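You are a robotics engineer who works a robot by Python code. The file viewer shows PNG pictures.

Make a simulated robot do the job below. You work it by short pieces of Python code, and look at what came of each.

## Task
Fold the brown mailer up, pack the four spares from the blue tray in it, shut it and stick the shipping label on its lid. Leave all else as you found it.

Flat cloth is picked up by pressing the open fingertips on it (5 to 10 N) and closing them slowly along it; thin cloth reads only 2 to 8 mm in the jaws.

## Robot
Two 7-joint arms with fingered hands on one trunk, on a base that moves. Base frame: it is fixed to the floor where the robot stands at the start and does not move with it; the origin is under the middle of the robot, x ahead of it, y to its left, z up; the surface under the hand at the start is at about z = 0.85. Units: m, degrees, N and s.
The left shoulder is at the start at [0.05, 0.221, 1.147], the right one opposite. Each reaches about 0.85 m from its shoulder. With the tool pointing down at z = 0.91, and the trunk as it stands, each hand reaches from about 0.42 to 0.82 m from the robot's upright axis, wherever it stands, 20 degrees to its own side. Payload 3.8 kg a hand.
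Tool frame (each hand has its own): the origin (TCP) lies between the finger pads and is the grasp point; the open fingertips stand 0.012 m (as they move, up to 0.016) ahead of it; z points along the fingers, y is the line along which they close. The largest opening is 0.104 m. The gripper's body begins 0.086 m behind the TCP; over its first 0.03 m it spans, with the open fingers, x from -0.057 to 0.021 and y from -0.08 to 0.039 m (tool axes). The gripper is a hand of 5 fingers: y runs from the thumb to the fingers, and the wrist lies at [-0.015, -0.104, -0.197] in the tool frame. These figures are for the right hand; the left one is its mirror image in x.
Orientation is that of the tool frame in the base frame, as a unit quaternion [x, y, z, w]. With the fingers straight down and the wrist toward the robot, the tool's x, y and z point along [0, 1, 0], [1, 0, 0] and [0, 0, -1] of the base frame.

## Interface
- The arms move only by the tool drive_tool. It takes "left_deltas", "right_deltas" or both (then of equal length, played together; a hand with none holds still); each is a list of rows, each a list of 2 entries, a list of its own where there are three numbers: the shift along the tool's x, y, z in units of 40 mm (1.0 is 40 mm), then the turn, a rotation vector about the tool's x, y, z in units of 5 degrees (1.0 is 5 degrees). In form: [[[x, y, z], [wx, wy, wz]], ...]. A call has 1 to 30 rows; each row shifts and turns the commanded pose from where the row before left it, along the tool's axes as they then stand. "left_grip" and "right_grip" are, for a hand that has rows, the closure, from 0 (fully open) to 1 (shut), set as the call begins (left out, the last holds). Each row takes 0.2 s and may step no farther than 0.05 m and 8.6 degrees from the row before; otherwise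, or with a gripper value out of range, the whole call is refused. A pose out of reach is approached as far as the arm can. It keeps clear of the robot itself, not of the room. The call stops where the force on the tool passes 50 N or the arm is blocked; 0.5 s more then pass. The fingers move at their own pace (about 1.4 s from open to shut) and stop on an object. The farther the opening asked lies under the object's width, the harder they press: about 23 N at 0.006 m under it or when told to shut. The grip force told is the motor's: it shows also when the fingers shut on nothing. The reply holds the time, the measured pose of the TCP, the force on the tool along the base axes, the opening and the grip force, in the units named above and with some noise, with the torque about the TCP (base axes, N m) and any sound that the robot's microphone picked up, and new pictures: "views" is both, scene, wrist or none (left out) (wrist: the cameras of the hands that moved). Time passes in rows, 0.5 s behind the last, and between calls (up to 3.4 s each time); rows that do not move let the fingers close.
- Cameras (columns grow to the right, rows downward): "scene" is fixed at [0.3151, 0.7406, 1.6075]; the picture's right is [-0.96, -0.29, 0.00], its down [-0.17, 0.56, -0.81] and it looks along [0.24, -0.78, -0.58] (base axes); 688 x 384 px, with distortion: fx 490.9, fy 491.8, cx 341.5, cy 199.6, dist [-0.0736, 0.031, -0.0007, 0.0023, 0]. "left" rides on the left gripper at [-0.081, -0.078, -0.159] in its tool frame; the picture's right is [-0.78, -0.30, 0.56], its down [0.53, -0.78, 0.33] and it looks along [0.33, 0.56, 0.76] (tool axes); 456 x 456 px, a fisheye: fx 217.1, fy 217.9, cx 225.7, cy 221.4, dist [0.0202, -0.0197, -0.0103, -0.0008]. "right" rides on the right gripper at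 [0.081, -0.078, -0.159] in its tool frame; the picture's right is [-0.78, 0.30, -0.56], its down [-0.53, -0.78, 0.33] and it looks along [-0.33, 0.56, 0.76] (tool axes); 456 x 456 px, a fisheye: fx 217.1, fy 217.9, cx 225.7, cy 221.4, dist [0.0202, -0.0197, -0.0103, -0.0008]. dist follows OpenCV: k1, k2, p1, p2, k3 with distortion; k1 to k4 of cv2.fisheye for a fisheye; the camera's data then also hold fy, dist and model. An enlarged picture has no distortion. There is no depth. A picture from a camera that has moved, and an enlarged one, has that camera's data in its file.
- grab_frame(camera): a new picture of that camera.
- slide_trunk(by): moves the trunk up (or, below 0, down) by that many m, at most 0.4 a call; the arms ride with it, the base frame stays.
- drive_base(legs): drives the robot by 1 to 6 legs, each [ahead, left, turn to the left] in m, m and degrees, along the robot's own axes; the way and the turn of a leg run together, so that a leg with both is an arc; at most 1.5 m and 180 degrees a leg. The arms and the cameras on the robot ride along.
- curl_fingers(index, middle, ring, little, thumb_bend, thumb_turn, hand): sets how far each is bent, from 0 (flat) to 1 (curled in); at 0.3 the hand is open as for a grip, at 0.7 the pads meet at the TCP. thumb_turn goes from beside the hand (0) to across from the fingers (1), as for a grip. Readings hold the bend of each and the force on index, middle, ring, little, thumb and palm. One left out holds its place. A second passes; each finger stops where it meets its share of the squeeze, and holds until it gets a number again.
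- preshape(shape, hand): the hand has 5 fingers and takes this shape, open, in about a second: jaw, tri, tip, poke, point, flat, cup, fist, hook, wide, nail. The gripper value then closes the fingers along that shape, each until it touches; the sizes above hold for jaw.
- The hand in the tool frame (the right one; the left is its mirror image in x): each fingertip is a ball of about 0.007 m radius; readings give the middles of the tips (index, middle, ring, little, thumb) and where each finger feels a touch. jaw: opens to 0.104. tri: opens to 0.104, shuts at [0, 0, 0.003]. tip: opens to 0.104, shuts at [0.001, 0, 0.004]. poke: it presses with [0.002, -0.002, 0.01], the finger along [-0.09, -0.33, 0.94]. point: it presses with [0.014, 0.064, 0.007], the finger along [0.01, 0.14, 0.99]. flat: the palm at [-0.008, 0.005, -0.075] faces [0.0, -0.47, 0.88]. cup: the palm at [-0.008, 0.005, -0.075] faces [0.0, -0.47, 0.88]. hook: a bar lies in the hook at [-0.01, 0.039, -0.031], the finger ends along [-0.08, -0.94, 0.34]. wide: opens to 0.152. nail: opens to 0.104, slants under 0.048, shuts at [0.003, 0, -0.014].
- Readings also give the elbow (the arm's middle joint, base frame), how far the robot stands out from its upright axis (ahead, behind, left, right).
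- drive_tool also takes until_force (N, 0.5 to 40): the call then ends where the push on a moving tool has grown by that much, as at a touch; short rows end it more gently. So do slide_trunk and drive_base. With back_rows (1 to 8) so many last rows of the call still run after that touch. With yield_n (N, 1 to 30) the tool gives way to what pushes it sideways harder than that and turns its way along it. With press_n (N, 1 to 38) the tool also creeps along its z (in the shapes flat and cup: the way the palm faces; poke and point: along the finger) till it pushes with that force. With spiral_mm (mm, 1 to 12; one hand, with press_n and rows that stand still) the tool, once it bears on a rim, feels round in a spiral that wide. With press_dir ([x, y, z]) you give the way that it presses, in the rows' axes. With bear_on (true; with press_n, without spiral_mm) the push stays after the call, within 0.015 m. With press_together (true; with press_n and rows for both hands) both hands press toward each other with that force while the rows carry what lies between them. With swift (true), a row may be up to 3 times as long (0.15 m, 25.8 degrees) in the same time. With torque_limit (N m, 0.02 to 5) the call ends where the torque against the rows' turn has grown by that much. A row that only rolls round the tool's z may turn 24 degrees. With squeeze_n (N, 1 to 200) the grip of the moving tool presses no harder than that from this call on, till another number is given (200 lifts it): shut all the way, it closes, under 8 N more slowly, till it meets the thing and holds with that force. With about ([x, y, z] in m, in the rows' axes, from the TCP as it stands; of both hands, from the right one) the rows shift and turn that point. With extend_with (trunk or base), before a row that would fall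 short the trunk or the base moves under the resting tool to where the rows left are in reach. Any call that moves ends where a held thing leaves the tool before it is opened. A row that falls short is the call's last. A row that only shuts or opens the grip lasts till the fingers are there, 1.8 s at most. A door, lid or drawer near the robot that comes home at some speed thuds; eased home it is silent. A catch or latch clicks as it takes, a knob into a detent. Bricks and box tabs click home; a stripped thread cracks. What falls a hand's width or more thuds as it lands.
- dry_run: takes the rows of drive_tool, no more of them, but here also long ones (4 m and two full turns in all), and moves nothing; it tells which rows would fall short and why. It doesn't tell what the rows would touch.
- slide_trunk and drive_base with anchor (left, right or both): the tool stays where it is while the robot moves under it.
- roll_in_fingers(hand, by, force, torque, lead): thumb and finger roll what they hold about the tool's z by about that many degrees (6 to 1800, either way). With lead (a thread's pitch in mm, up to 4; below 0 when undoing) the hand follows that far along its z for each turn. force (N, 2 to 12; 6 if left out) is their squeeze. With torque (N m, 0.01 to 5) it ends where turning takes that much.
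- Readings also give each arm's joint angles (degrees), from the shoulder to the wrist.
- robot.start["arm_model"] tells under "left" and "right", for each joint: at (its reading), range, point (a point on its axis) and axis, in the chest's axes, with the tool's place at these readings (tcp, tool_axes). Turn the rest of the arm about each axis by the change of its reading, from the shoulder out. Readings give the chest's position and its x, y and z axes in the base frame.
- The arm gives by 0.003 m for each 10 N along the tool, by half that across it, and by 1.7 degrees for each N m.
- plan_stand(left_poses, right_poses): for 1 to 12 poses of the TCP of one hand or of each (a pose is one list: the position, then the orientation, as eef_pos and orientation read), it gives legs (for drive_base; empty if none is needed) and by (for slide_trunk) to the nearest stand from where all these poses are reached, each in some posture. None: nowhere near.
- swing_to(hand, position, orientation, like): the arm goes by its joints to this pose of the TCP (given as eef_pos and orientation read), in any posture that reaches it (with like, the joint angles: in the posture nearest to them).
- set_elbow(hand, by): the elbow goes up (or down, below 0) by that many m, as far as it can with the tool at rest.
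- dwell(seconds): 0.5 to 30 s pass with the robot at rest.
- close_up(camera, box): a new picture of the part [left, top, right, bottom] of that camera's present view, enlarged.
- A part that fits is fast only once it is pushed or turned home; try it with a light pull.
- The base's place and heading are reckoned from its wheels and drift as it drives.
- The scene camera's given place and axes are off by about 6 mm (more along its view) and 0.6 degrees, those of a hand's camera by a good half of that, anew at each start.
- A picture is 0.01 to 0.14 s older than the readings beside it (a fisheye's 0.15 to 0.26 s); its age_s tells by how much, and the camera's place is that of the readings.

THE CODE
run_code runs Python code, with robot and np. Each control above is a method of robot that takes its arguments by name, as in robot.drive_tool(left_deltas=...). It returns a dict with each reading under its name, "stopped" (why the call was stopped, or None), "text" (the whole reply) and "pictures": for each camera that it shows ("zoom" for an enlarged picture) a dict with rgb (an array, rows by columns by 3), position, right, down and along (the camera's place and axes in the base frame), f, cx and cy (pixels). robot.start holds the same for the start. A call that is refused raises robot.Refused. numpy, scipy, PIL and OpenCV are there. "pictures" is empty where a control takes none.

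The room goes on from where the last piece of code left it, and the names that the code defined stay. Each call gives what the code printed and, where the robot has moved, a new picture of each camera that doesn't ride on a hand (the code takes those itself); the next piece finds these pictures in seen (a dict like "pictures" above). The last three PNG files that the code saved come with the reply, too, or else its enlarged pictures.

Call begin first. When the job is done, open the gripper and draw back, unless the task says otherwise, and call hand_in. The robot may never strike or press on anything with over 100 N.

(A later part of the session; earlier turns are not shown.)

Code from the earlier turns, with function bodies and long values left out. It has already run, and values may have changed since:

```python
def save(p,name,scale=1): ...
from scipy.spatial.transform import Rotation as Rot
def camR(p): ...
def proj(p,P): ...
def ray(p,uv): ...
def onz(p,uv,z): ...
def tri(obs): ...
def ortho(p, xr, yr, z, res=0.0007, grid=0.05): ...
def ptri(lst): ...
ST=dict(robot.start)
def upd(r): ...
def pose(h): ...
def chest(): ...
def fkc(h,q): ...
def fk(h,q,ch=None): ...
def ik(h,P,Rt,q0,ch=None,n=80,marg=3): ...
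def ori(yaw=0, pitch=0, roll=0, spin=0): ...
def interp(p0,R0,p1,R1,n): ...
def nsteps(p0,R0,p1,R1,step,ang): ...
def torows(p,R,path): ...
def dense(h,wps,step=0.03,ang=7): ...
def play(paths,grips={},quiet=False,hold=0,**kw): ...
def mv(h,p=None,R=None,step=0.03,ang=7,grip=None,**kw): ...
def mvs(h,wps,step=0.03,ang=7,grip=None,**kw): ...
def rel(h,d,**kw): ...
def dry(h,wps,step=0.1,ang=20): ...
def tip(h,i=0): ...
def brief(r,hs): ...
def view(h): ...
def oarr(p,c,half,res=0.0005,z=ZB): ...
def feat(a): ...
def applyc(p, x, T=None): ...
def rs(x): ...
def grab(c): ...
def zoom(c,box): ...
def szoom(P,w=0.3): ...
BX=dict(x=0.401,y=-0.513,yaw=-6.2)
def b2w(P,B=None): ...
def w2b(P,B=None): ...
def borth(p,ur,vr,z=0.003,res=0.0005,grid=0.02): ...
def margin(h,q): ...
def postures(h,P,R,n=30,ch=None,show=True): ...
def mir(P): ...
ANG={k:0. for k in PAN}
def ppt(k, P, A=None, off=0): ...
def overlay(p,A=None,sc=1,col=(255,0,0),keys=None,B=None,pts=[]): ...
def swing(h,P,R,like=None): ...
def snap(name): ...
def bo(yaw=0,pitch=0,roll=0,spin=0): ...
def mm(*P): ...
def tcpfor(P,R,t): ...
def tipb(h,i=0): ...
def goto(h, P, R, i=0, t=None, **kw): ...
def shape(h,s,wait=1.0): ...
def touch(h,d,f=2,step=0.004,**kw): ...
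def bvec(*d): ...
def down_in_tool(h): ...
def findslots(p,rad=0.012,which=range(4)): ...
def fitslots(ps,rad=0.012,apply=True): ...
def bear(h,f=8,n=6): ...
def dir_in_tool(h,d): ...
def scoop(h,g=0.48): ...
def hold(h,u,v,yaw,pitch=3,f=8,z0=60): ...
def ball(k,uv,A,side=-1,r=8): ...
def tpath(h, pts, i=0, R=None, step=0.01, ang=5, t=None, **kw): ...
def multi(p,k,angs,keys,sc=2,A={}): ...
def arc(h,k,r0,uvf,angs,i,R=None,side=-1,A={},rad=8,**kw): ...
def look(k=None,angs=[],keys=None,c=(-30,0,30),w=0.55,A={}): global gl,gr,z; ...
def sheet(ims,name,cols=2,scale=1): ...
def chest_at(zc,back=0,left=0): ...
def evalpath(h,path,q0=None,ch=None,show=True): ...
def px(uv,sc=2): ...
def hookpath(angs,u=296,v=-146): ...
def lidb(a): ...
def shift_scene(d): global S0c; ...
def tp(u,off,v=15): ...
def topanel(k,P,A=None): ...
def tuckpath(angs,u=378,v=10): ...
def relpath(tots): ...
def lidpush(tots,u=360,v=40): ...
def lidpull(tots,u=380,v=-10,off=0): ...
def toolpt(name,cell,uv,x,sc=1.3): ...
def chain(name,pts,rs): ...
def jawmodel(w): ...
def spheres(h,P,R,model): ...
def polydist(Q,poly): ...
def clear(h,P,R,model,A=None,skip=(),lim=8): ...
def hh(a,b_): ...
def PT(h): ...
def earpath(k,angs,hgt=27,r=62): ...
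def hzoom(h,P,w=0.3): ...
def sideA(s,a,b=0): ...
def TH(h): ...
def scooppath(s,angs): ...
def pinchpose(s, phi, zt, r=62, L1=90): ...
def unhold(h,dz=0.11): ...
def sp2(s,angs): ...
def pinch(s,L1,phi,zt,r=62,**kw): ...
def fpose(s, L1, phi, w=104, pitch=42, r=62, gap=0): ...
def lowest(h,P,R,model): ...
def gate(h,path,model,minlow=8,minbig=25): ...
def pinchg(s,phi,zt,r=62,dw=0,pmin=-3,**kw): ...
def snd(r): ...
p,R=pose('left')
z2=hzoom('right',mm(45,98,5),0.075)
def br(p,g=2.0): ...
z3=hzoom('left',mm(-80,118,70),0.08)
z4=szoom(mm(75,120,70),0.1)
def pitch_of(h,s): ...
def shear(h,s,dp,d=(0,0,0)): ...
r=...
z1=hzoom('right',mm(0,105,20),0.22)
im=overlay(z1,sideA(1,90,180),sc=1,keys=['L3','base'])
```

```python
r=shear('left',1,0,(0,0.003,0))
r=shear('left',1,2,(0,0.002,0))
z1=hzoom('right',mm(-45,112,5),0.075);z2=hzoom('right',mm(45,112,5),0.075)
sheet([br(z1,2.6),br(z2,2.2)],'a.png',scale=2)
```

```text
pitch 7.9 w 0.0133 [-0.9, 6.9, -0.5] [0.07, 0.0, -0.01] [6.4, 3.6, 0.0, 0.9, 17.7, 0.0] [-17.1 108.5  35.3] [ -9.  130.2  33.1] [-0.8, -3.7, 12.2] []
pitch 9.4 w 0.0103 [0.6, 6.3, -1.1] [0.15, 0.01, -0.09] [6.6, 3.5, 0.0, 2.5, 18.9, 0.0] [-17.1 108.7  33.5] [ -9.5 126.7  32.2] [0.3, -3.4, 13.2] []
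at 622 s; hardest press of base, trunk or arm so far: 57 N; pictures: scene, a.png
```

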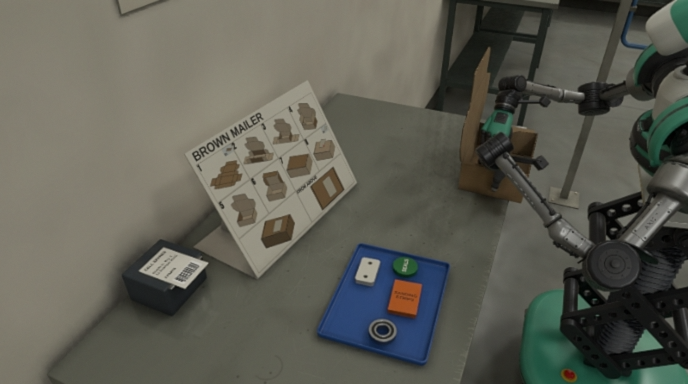

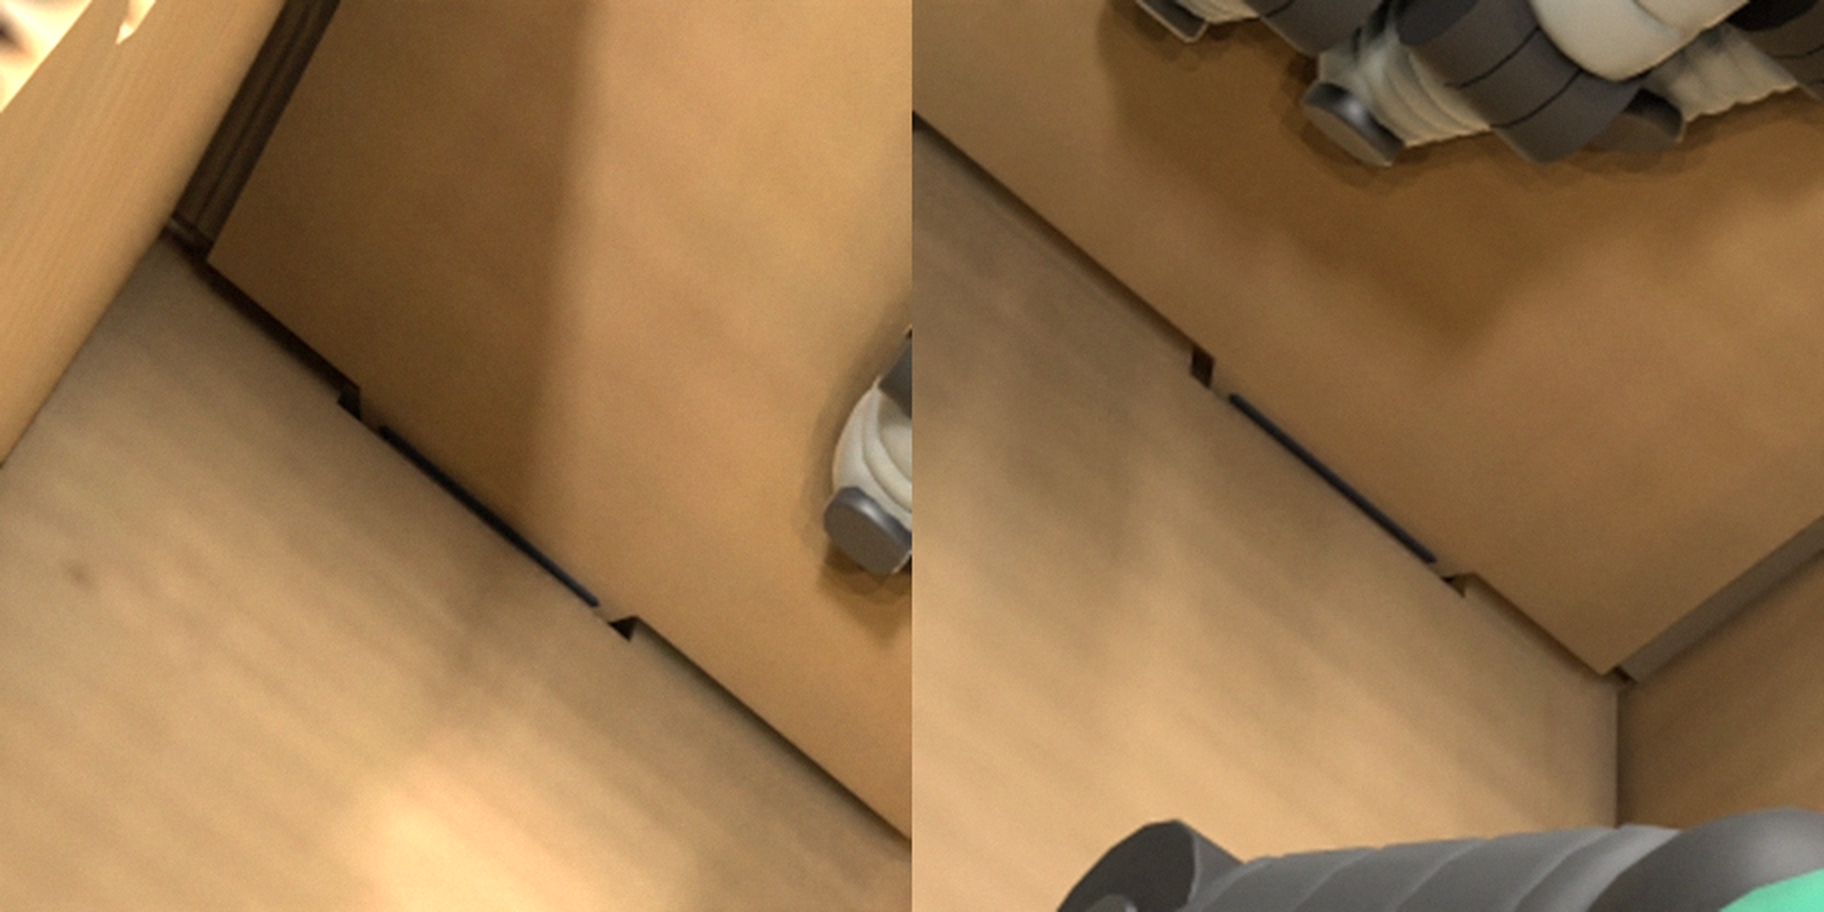

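```python
r=shear('left',1,-4,(0,0.002,0))
r=shear('left',1,-4,(0,0.001,0))
r=shear('left',1,-4,(0,0.0,0))
z1=hzoom('right',mm(-45,112,5),0.075);z2=hzoom('right',mm(45,112,5),0.075)
sheet([br(z1,2.6),br(z2,2.2)],'a.png',scale=2);print(r['text'][-400:])
```

```text
pitch 6.0 w 0.0102 [0.7, 4.7, 0.7] [0.04, 0.03, -0.06] [7.0, 3.8, 0.0, 2.1, 17.4, 0.0] [-16.8 108.4  33.7] [ -9.5 127.   32.7] [0.1, -4.0, 12.7] []
pitch 1.8 w 0.0102 [1.4, 3.4, 0.8] [0.01, -0.01, 0.01] [7.2, 4.1, 0.1, 1.3, 16.9, 0.0] [-16.6 108.4  32.9] [ -9.4 127.   33.2] [0.1, -2.7, 12.3] []
pitch -2.0 w 0.0102 [0.9, 6.2, 2.3] [-0.02, -0.03, -0.05] [7.4, 4.5, 0.0, 0.0, 17.5, 0.1] [-17.1 109.   31.7] [ -9.6 126.7  33.5] [0.4, -3.5, 12.3] []

left joints allow a turn about the tool's z of: [150.0, -110.0]
trunk travel left (down, up): [-0.213, 0.243]
robot x, y, heading: [-0.1971, -0.4618, -5.1]
stands out: [0.512, 0.348, 0.482, 0.473]
chest position: [-0.1856, -0.4614, 1.1403]
chest axes: [[0.9839, -0.0894, -0.1549], [0.0905, 0.9959, -0.0003], [0.1543, -0.0137, 0.9879]]
hardest press of base, trunk or arm so far: 57 N
stops so far: 2
at 627 s; hardest press of base, trunk or arm so far: 57 N; pictures: scene, a.png
```

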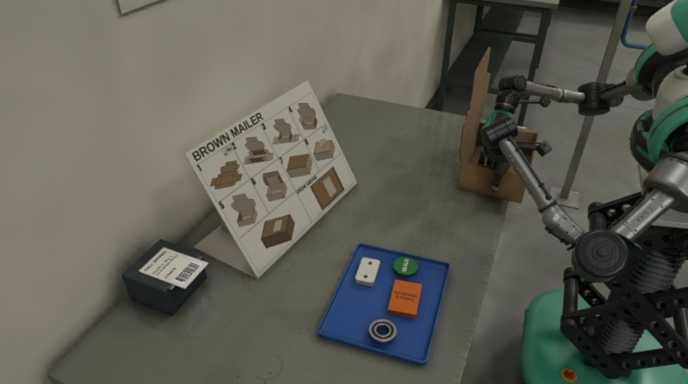

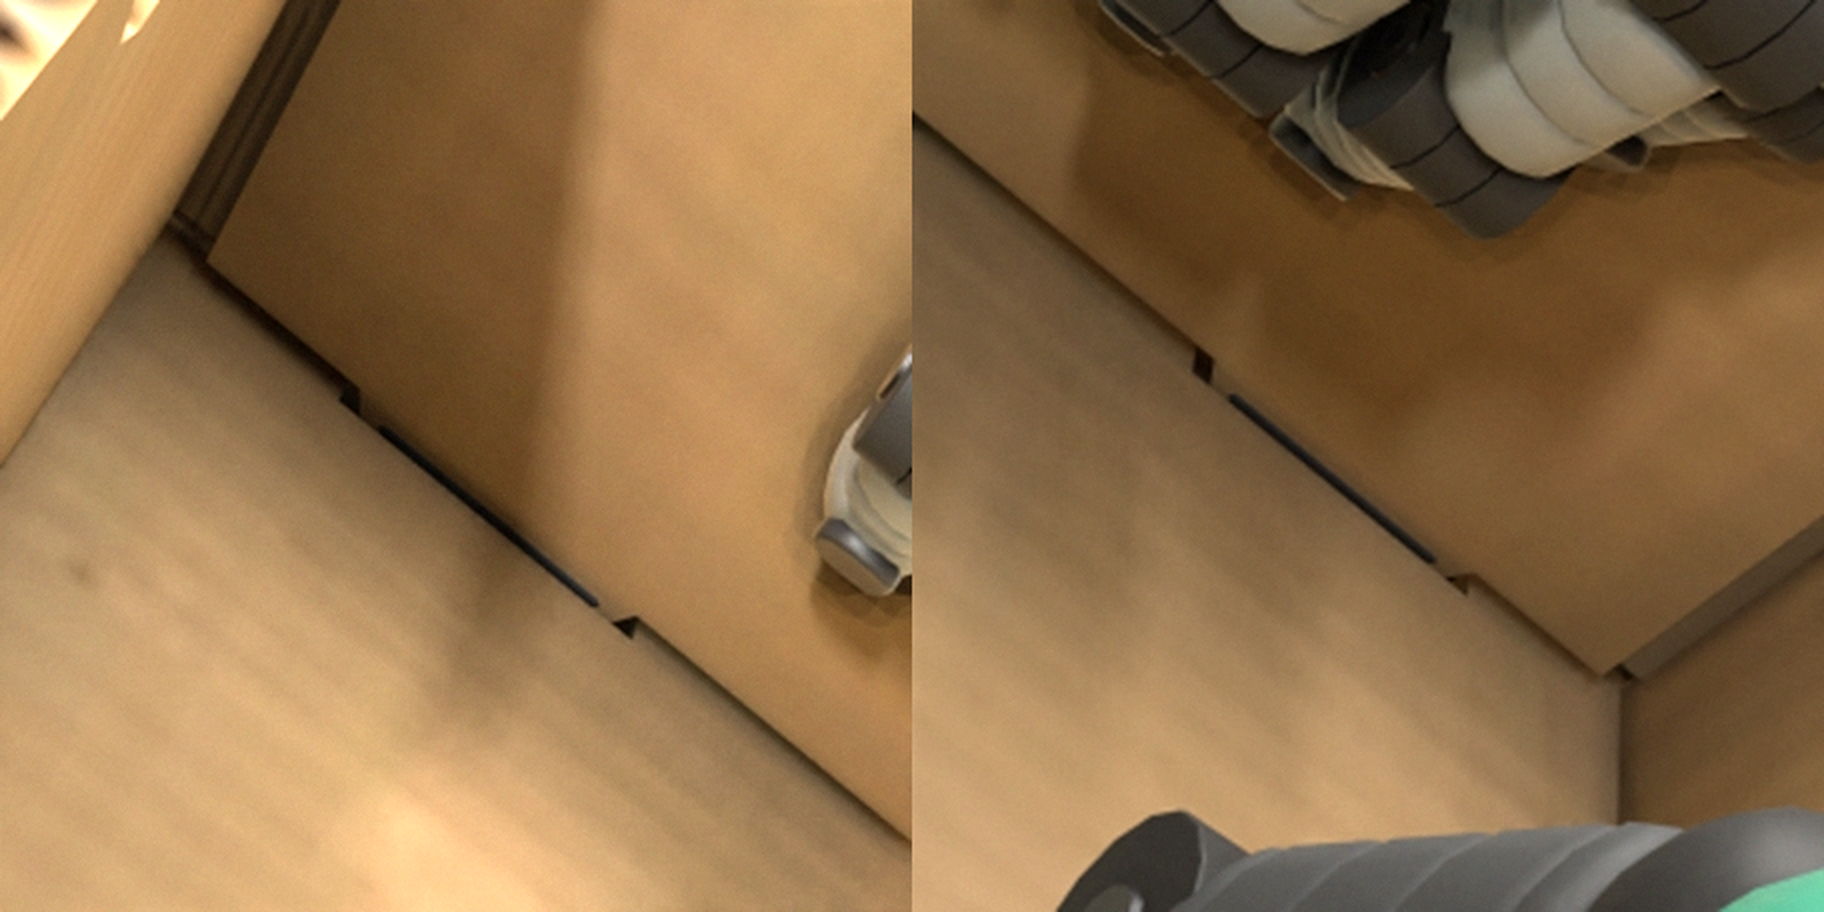

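```python
print([k for k in ST if 'sound' in k or 'hear' in k or 'click' in k])
r=shear('left',1,-3,(0,0.001,-0.002))
r=shear('left',1,0,(0,0.0,-0.002))
z1=hzoom('right',mm(-45,112,5),0.075);z2=hzoom('right',mm(45,112,5),0.075)
sheet([br(z1,2.6),br(z2,2.2)],'a.png',scale=2);print(r['text'][:900])
```

```text
[]
pitch -4.7 w 0.0094 [2.6, 6.5, 2.9] [-0.05, 0.03, 0.03] [7.5, 4.8, 0.0, 0.1, 18.1, 0.0] [-16.4 110.9  30.8] [ -8.9 128.4  33.5] [-0.4, -4.2, 12.1] []
pitch -4.7 w 0.0099 [0.5, 6.6, 2.5] [-0.02, 0.04, 0.0] [8.9, 3.8, 0.1, 0.1, 19.4, 0.0] [-15.4 109.5  30. ] [ -8.9 128.8  33.3] [-0.3, -3.7, 13.4] []
time_s: 630.5
left_eef_pos: [0.2383, -0.3765, 0.8843]
left_orientation: [0.998, -0.052, 0.004, -0.041]
left_force: [0.5, 6.6, 2.5]
left_mean force: [1.42, 5.99, 2.58]
left_wrist_torque: [-0.02, 0.04, 0.0]
left_grip_width: 0.0099
left_grip_force: 23.4
left_shape: jaw
left_bend: [0.7, 0.7, 0.64, 0.69, 0.68, 1.0]
left_finger forces: [8.9, 3.8, 0.1, 0.1, 19.4, 0.0]
left_fingertips: [[-0.0054, 0.0104, 0.0034], [0.0113, 0.0097, 0.0012], [0.0265, 0.0164, -0.0009], [0.0419, 0.0099, -0.0122], [0.0011, -0.0091, 0.0018]]
left_touch: [[-0.0055, 0.004, 0.0031], [0.0114, 0.0049, 0.0024], -, -, [0.0015, -0.004, 0.001]]
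left_joint angles: [44.3, 40.7, -31.4, 113.2, 80.2, -92.7, -41.1]
left_elbow: [0.0453, -0.0806, 0.961]
right_eef_pos: [0.24, -0.5688, 0.85]
right_orientation: [0.095, 0.994, 0.059, 0.004]
right_force: [-0.3, -3.7, 13.4]
right_mean force: [0.19, -3.27, 11.84]
right_still pressing with: 12
at 631 s; hardest press of base, trunk or arm so far: 57 N; pictures: scene, a.png
```

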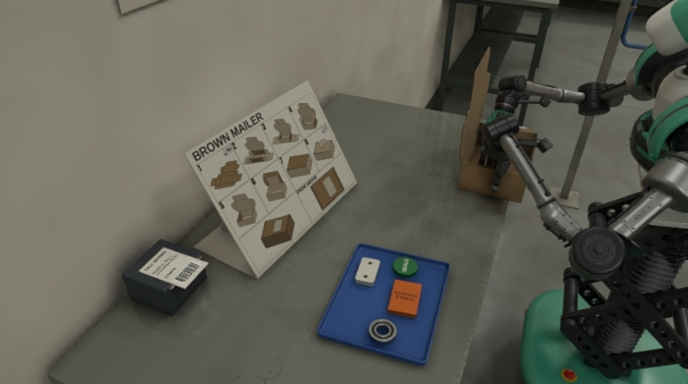

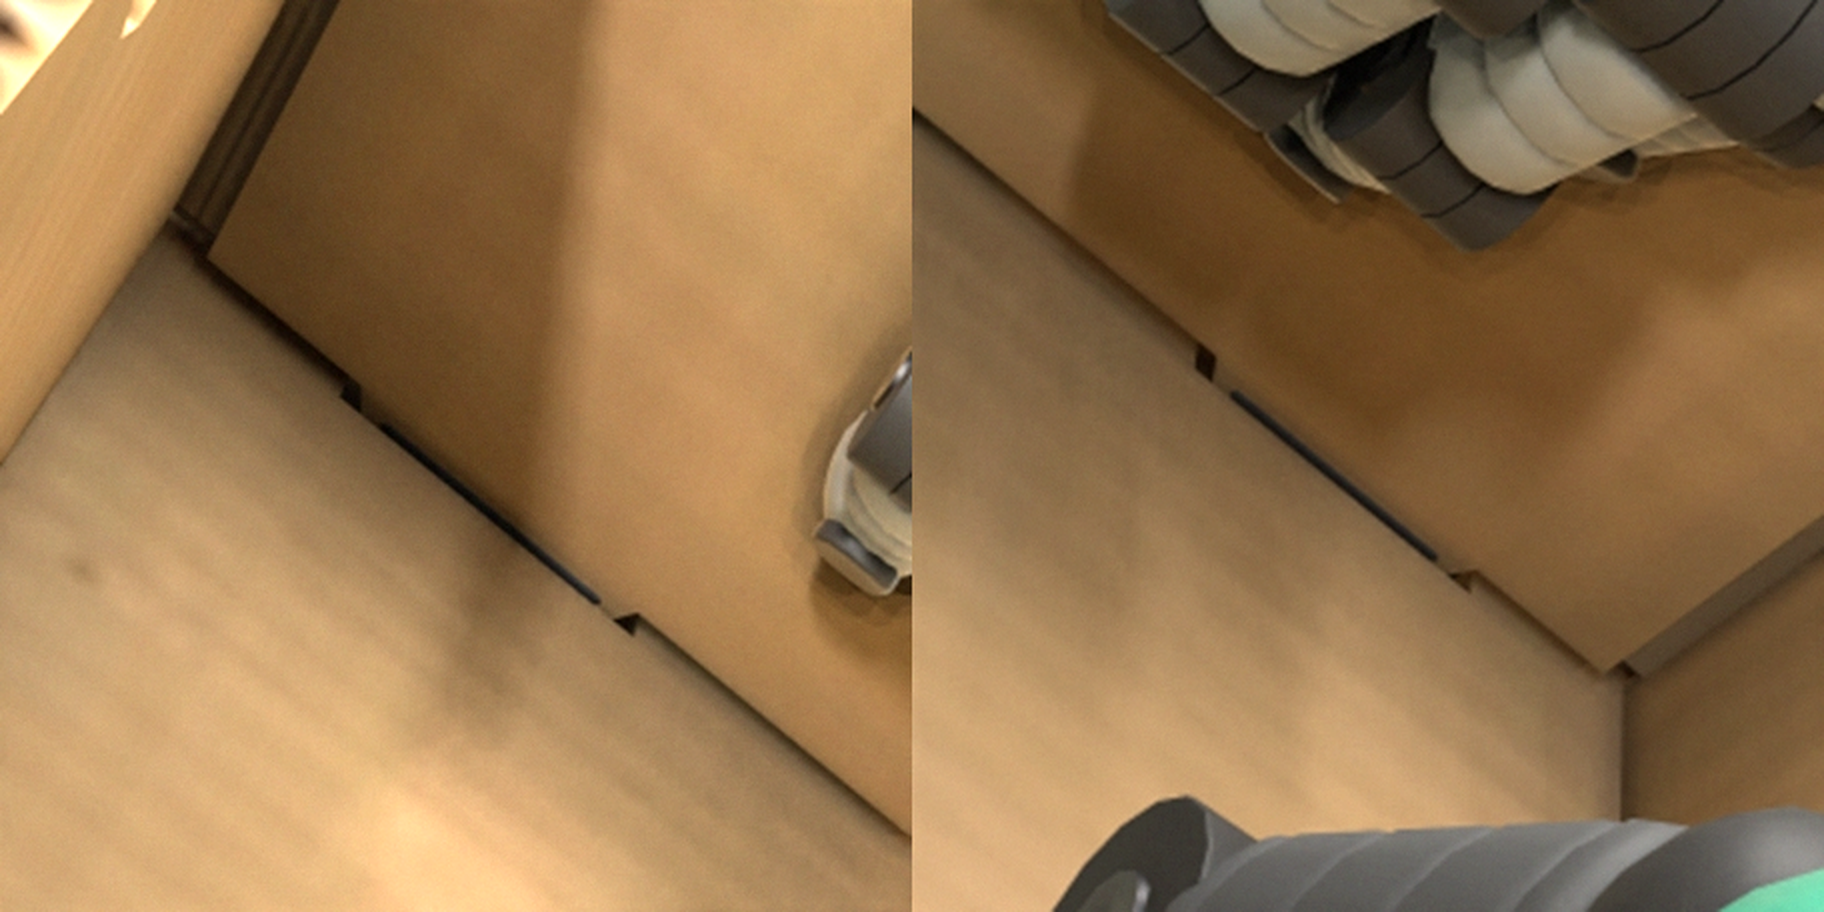

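```python
r=shear('left',1,2,(0,1.5,0))
r=shear('left',1,0,(0,1,-2))
r=shear('left',1,0,(0,0,-1.5))
z1=hzoom('right',mm(-45,112,5),0.075);z2=hzoom('right',mm(45,112,5),0.075)
sheet([br(z1,2.6),br(z2,2.2)],'a.png',scale=2)
```

```text
pitch -3.0 w 0.0095 [-0.6, 3.1, 2.6] [-0.03, -0.01, -0.03] [8.9, 4.5, 0.0, 0.9, 17.8, 0.0] [-16.3 108.4  30.7] [ -9.7 127.8  33.4] [0.9, -3.0, 12.7] ['heard: click, click']
pitch -3.0 w 0.0101 [0.3, 2.5, 5.0] [-0.01, 0.02, -0.02] [9.1, 4.5, 0.1, 1.2, 17.1, 0.1] [-18.1 109.4  31.5] [-11.9 128.5  34. ] [0.4, -1.2, 11.7] ['heard: click, click']
pitch -3.0 w 0.0101 [0.2, 2.8, 6.8] [-0.03, 0.0, -0.02] [9.0, 4.4, 0.0, 1.3, 17.8, 0.0] [-18.1 109.3  31.3] [-11.9 128.4  33.8] [0.7, -0.1, 11.6] []
at 636 s; hardest press of base, trunk or arm so far: 57 N; pictures: scene, a.png
```

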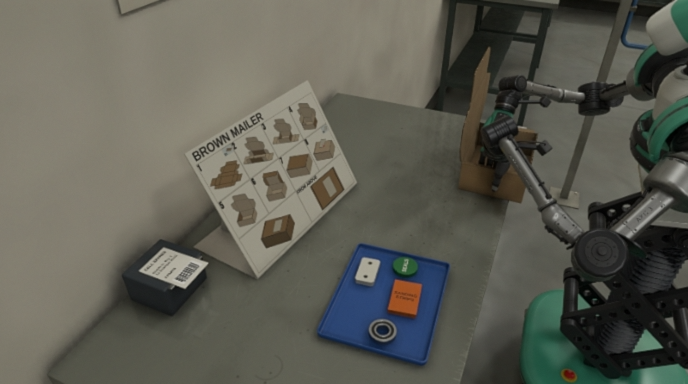

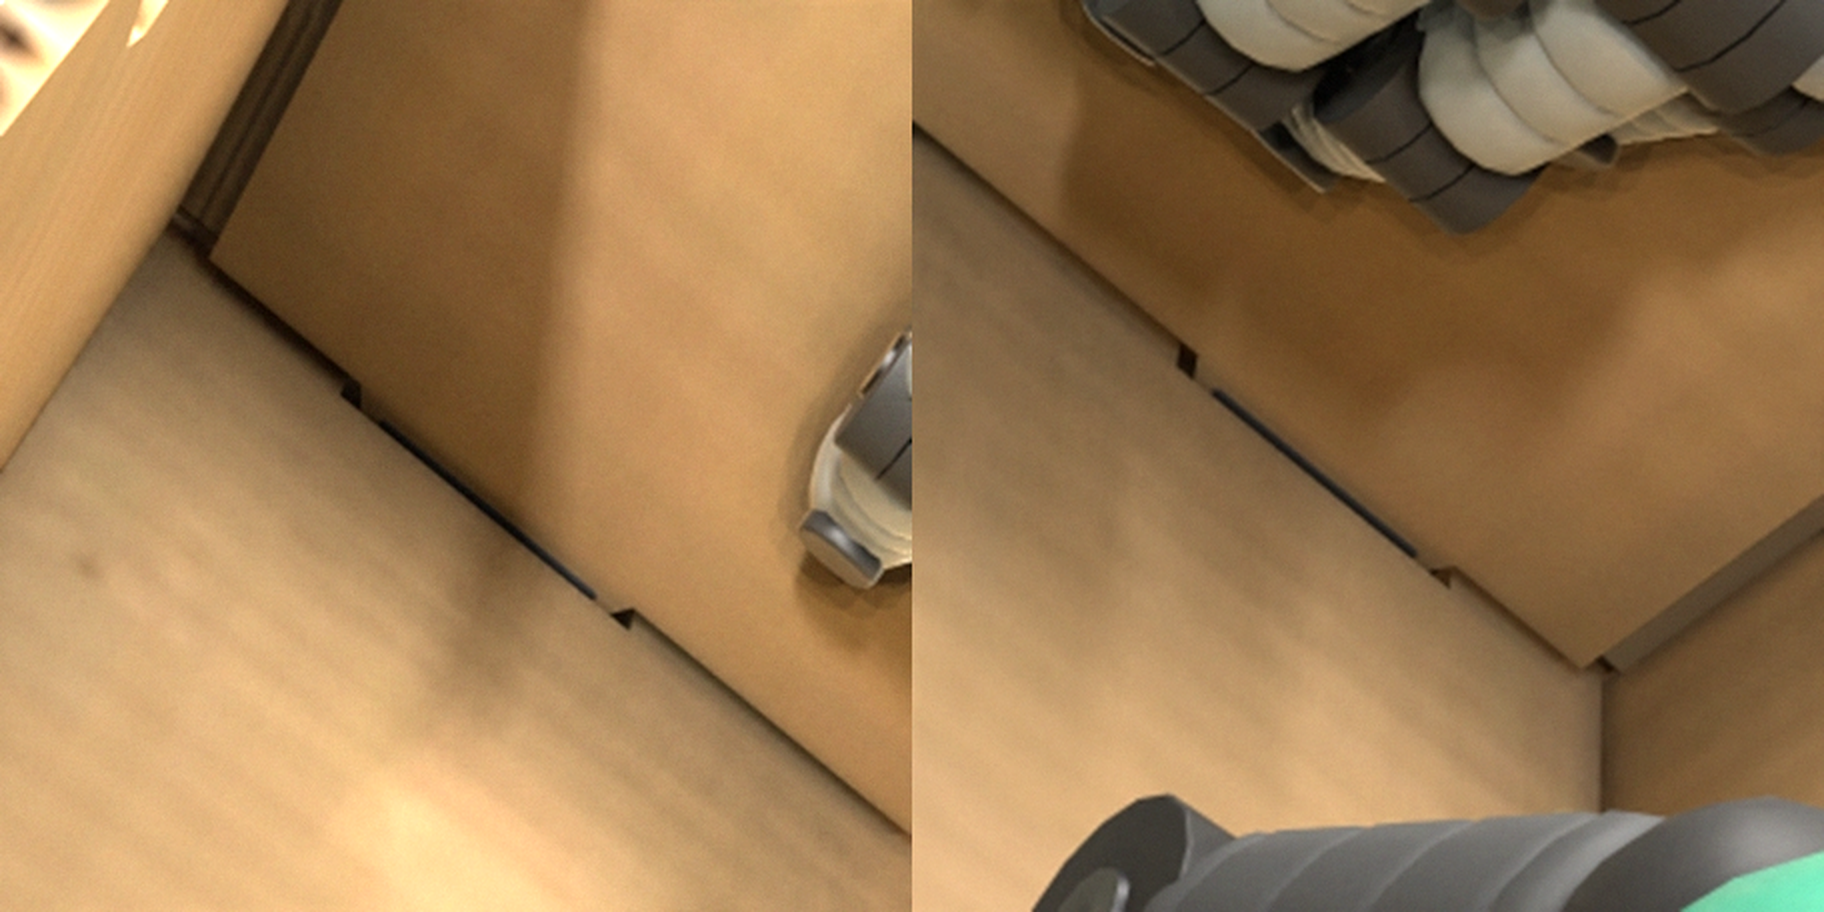

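```python
r=shear('left',1,0,(0,1.5,-1.5))
r=shear('left',1,0,(0,0,2))
r=play({'left':[]},{'left':0.68},hold=6);print(snd(r))
z1=hzoom('right',mm(-45,112,5),0.075);z2=hzoom('right',mm(45,112,5),0.075)
sheet([br(z1,2.6),br(z2,2.2)],'a.png',scale=2)
```

```text
pitch -2.9 w 0.0102 [-1.3, 1.5, 11.7] [-0.03, 0.03, -0.04] [9.1, 5.0, 0.0, 1.8, 17.6, 0.0] [-16.6 110.   30. ] [-10.5 129.   32.4] [1.7, -1.1, 10.7] []
pitch -2.9 w 0.0075 [0.3, 0.4, 7.2] [-0.06, 0.04, -0.06] [10.7, 5.3, 0.0, 1.6, 17.7, 0.1] [-17.1 109.3  28.8] [-10.5 128.9  32.2] [0.8, -0.5, 12.2] []
t=642 | L p=[0.2382, -0.3754, 0.884] F=[-0.6, 0.4, -0.4] w=0.0341 ff=[0.1, 0.0, 0.0, 0.1, 0.1, 0.0] || heard: click, click / hardest press of base, trunk or arm so far: 57 N / stops so far: 2
['heard: click, click']
at 642 s; hardest press of base, trunk or arm so far: 57 N; pictures: scene, a.png
```

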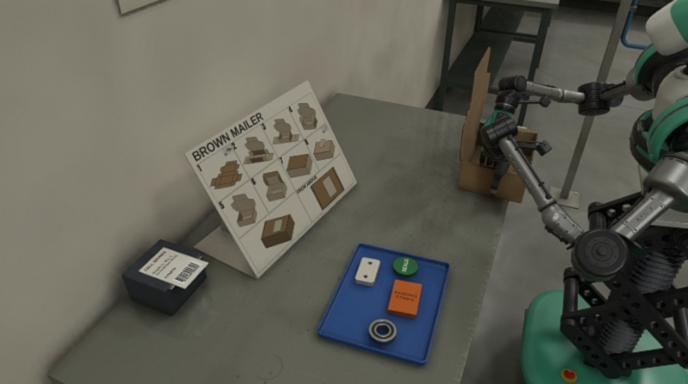

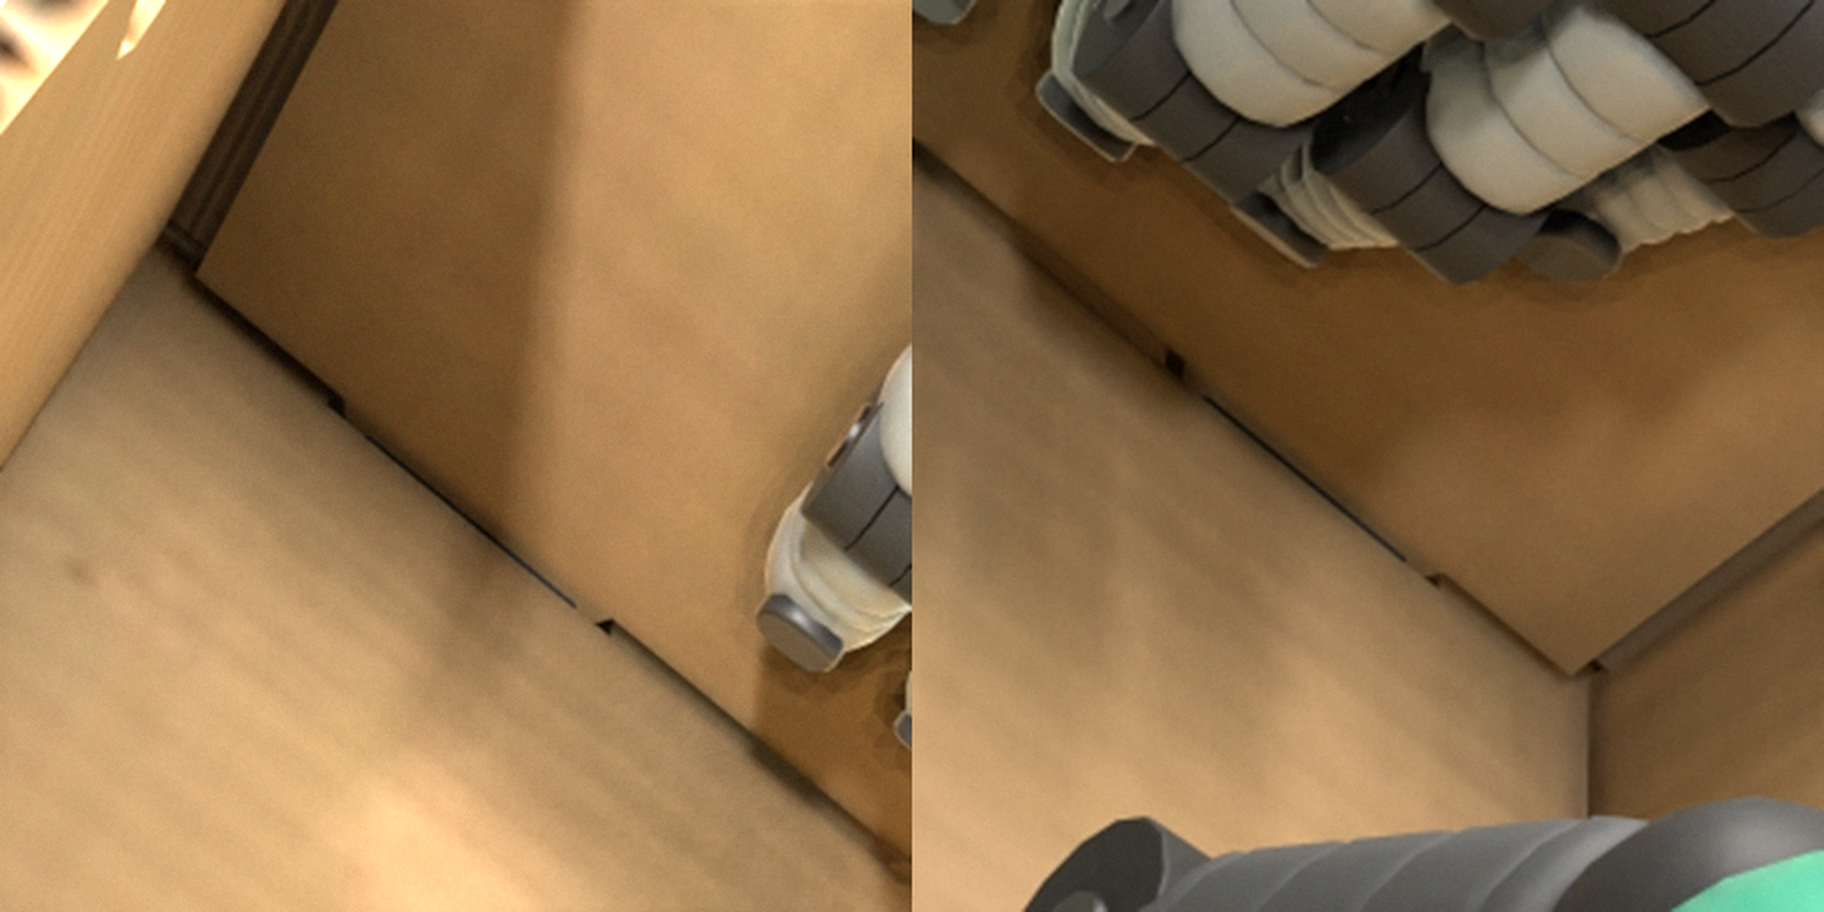

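```python
ANG.update(L1=90,L2=90,L3=90,FL=90,BL=90)
rel('left',[0,0,0.10],step=0.015,quiet=True)
mv('left',mm(-20,170,190),bo(-85,5))
look(None,keys=None,c=(0,0,50),w=0.55)
```

```text
t=646 | L p=[0.2341, -0.3236, 1.041] F=[-0.3, 0.3, 0.0] w=0.0341 ff=[0.0, 0.0, 0.1, 0.0, 0.0, 0.0] || hardest press of base, trunk or arm so far: 57 N / stops so far: 2
at 645 s; hardest press of base, trunk or arm so far: 57 N; pictures: scene, a.png, b.png
```

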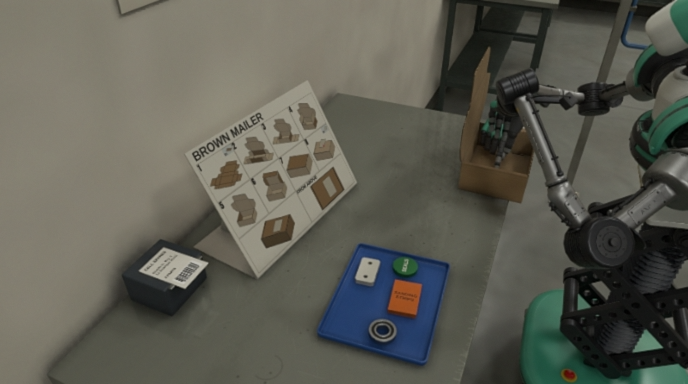

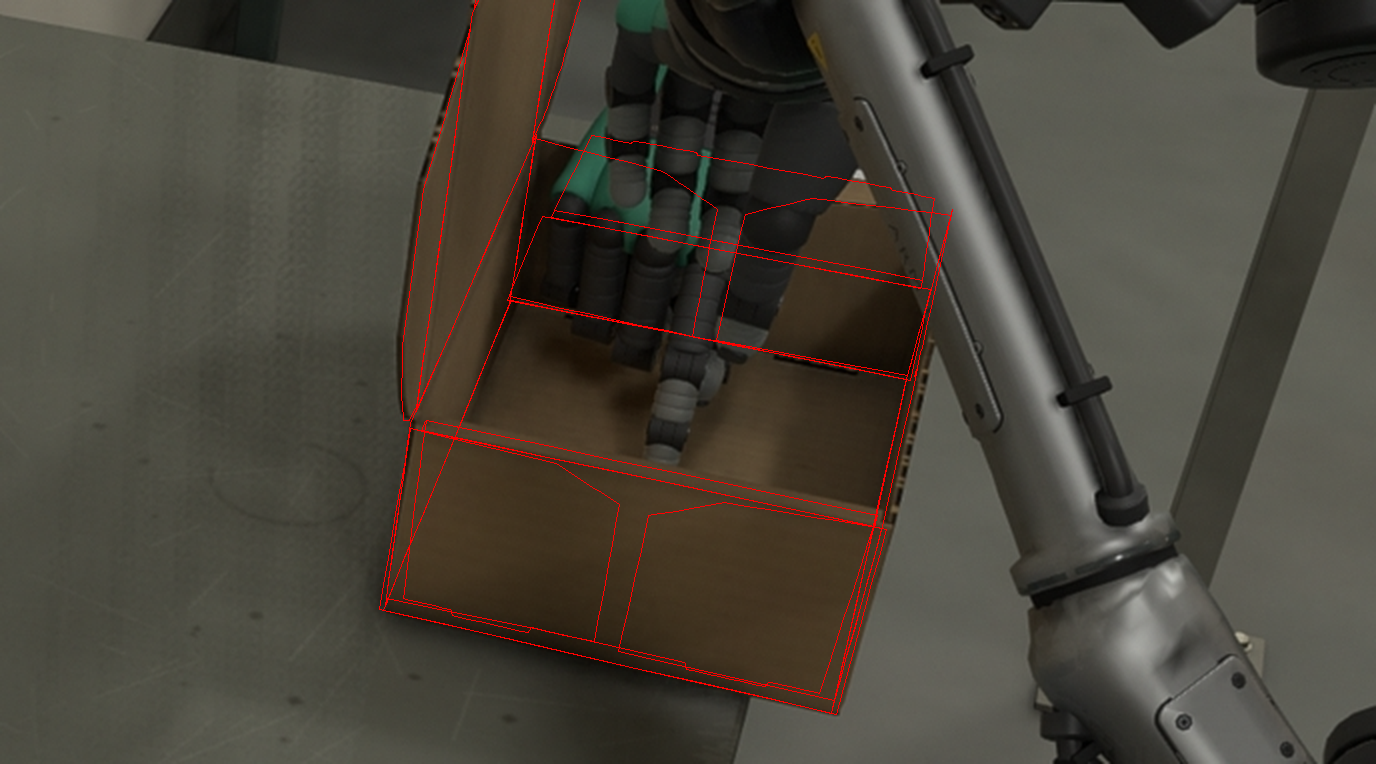

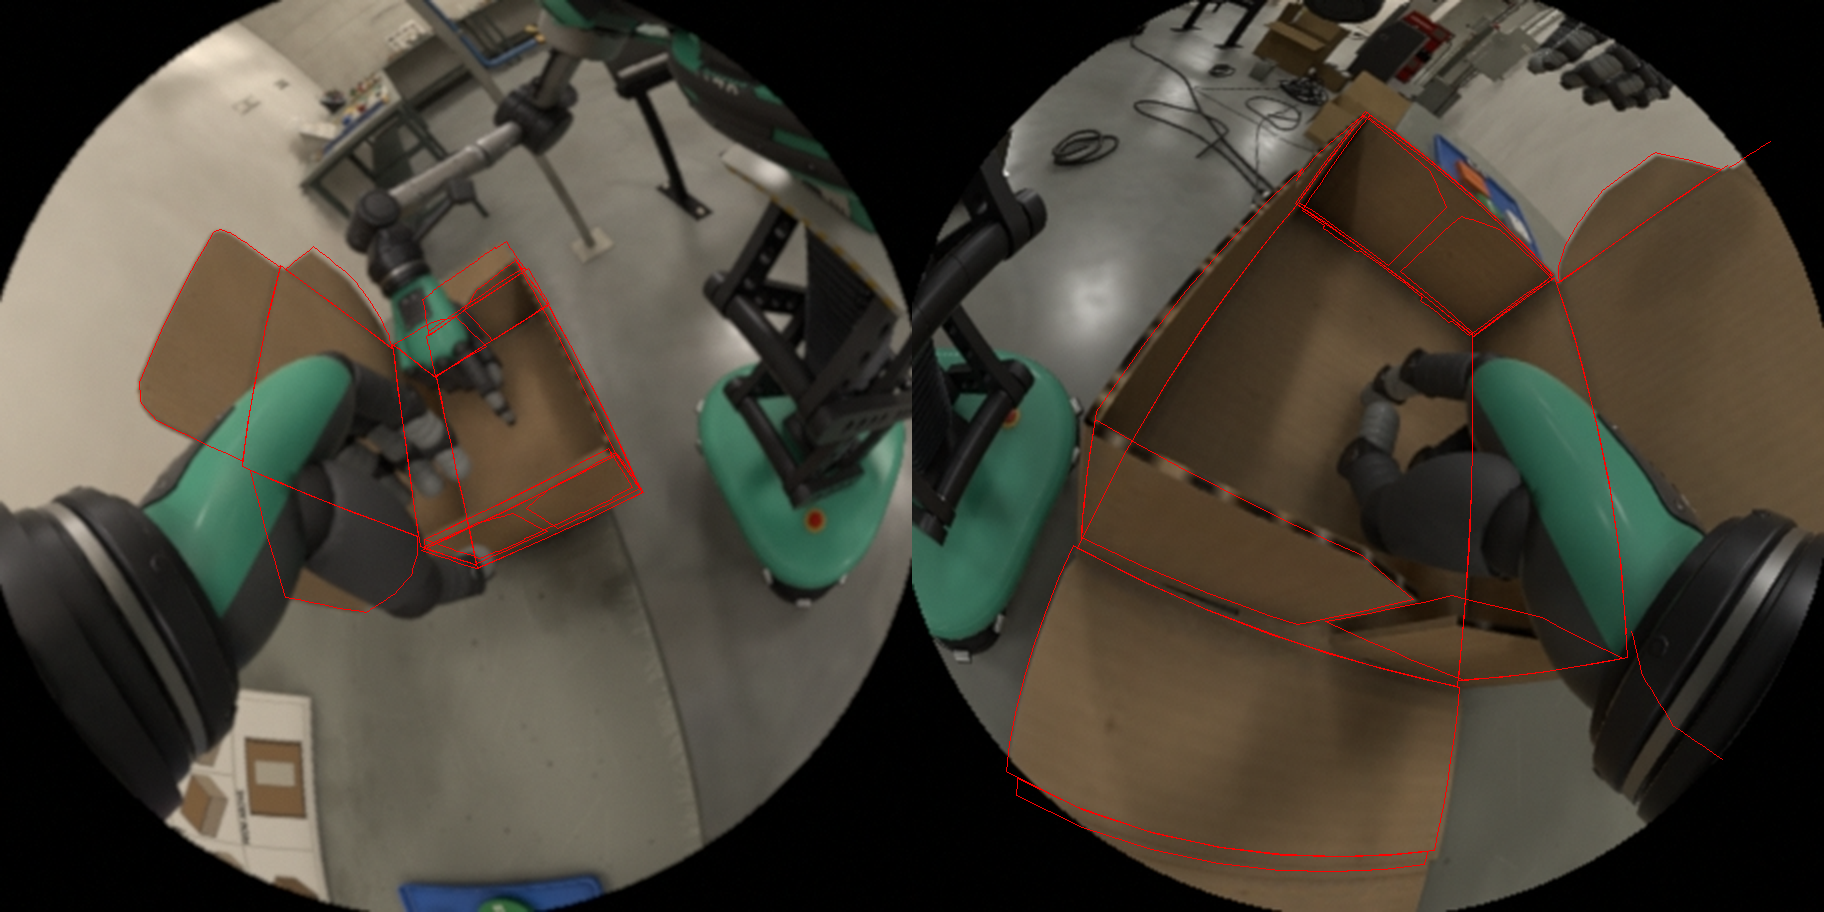

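```python
unhold('right',0.13)
print(tipb('right'))
mv('right',mm(-60,-230,170),bo(70,10),quiet=True)
shape('left','point')
R=bo(-85,3);t=PT('left');print(t,TH('right'))
for zz in (60,17,10):
    P=tcpfor(mm(0,12,zz),R,t);print(zz,clear('left',P,R,'point',lim=15))
evalpath('left',[(tcpfor(mm(0,12,zz),R,t),R) for zz in (170,100,10)])
scoop('right')
print(ST['right_fingertips'])
tp=[(mm(-85,-318,60),bo(60,12)),(mm(-85,-316,-10),bo(60,12)),(mm(-68,-282,-11),bo(60,12))]
a1=[(1,0),(6,3),(12,6),(15,7),(22,9),(30,12),(40,14),(55,17),(62,17),(70,18),(80,18),(90,19),(90,30),(90,40),(90,50)]
a2=[(90,60),(90,70),(90,80),(90,88),(90,95)]
sp=scooppath(-1,a1)+sp2(-1,a2)
tt=ST['right_fingertips'][4]
for (P,R),a in zip(tp+sp,[(0,0)]*3+a1+a2):
    print(a,(w2b(P)*1000).round(),clear('right',tcpfor(P,R,tt),R,'scoop',sideA(-1,*a)))
o=evalpath('right',[(tcpfor(P,R,tt),R) for P,R in tp+sp])
```

```text
[  0.   -8.6 128. ]
[-0.0135  0.0627  0.    ] [ 0.     -0.0345 -0.0106]
60 []
17 ['base-idxE 7', 'FL-thumb0 13', 'L1-thumb0 11', 'L2-thumb0 4', 'L3-thumb0 4', 'table-idxE 10']
10 ['base-idxE 0', 'FL-thumb0 11', 'BL-thumb0 13', 'L1-thumb0 8', 'L2-thumb0 1', 'L3-thumb0 1', 'table-idxE 3']
  maxerr 0.000 minmargin 19 first [ 62.  35. -31. 110.  90. -96. -26.] last [ 43.  38. -35. 110.  79. -81. -40.] err 
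[[0.0058, -0.0078, -0.0563], [-0.0095, -0.0027, -0.0476], [-0.0247, -0.0069, -0.0555], [-0.0355, -0.0076, -0.0619], [0.0004, -0.0347, -0.0094]]
(0, 0) [ -85. -318.   60.] []
(0, 0) [ -85. -316.  -10.] ['table-thumb2 -17']
(0, 0) [ -68. -282.  -11.] ['R3-thumb1 1', 'table-thumb2 -18']
(1, 0) [ -67. -282.   -5.] ['R3-thumb2 -2', 'table-thumb2 -12']
(6, 3) [ -67. -282.   12.] ['R3-thumbE -1', 'table-thumb2 5']
(12, 6) [ -67. -278.   32.] ['R3-thumbE -1']
(15, 7) [ -56. -276.   41.] ['R3-thumbE -1']
(22, 9) [ -30. -269.   61.] ['R3-thumbE -1']
(30, 12) [  -0. -256.   83.] ['R3-thumbE -1']
(40, 14) [  -0. -238.  107.] ['R3-thumbE -1']
(55, 17) [  -0. -204.  134.] ['R3-thumbE -0']
(62, 17) [  -0. -187.  143.] ['R3-thumbE -0']
(70, 18) [   0. -166.  150.] ['R3-thumbE 0']
(80, 18) [  -0. -139.  155.] ['R3-thumbE 0']
(90, 19) [   0. -111.  155.] ['R3-thumbE 0']
(90, 30) [ -0. -98. 151.] ['R3-thumbE 1']
(90, 40) [  0. -87. 146.] ['R3-thumbE 1']
(90, 50) [  0. -77. 138.] ['R3-thumbE 1']
(90, 60) [ -0. -68. 131.] ['R3-thumbE 2']
(90, 70) [ -0. -61. 120.] ['R3-thumbE 2']
(90, 80) [  0. -56. 109.] ['R3-thumbE 2']
(90, 88) [  0. -53. 100.] ['R3-thumbE 2']
(90, 95) [  0. -52.  91.] ['R3-thumbE 2']
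  maxerr 0.000 minmargin 15 first [-11.  44.  33. 129.  92. -84. -43.] last [ 55.  29. -39. 110.  78. -87. -28.] err
at 659 s; hardest press of base, trunk or arm so far: 57 N; pictures: scene
```

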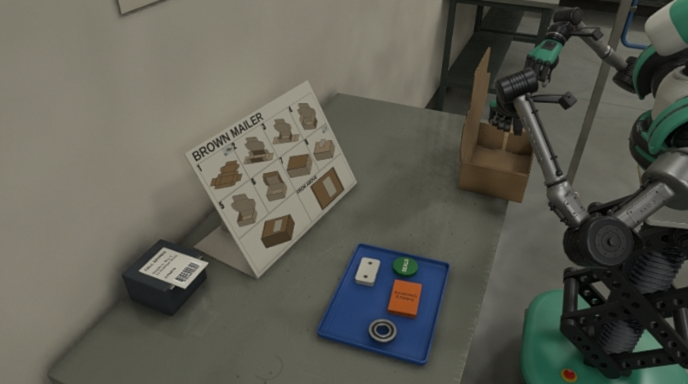

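```python
goto('left',mm(0,30,170),bo(-85,3),quiet=True)
hold('left',0,3,-85,3,12)
goto('right',tp[0][0]+[0,0,0.03],tp[0][1],4)
print(tipb('right',4))
z1=hzoom('right',mm(-60,-280,0),0.2)
edge=[mm(-53,v,0) for v in range(-315,-200,15)]
gr=grab('right')
sheet([overlay(z1,sc=2,pts=edge),overlay(gr,sc=2,pts=edge)],'a.png')
```

```text
t=664 | L p=[0.2522, -0.4324, 0.8544] F=[-0.9, -0.4, 1.3] w=0.096 ff=[1.1, 0.1, 0.0, 0.1, 0.0, 0.1] touch=[(0, [-0.0137, 0.0629, 0.0062])] || hardest press of base, trunk or arm so far: 57 N / stops so far: 2 / stopped in row 4 (left hand): the force on the tool changed by as much as was asked; the commanded pose now lies on the row's line, as far along as the tool got
t=666 | L p=[0.2521, -0.4311, 0.8522] F=[0.3, 3.6, 11.1] w=0.0001 ff=[10.5, 0.0, 0.0, 0.1, 0.0, 0.0] touch=[(0, [-0.0159, 0.0676, 0.0042])] || hardest press of base, trunk or arm so far: 57 N / stops so far: 2
hold [1.4 2.  8.2]
t=667 | R p=[0.1381, -0.7759, 0.9385] F=[0.1, -0.1, 0.7] w=0.041 ff=[0.1, 0.0, 0.0, 0.1, 0.0, 0.1] || hardest press of base, trunk or arm so far: 57 N / stops so far: 2
[ -86.6 -318.9   90.6]
at 667 s; hardest press of base, trunk or arm so far: 57 N; pictures: scene, a.png
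```

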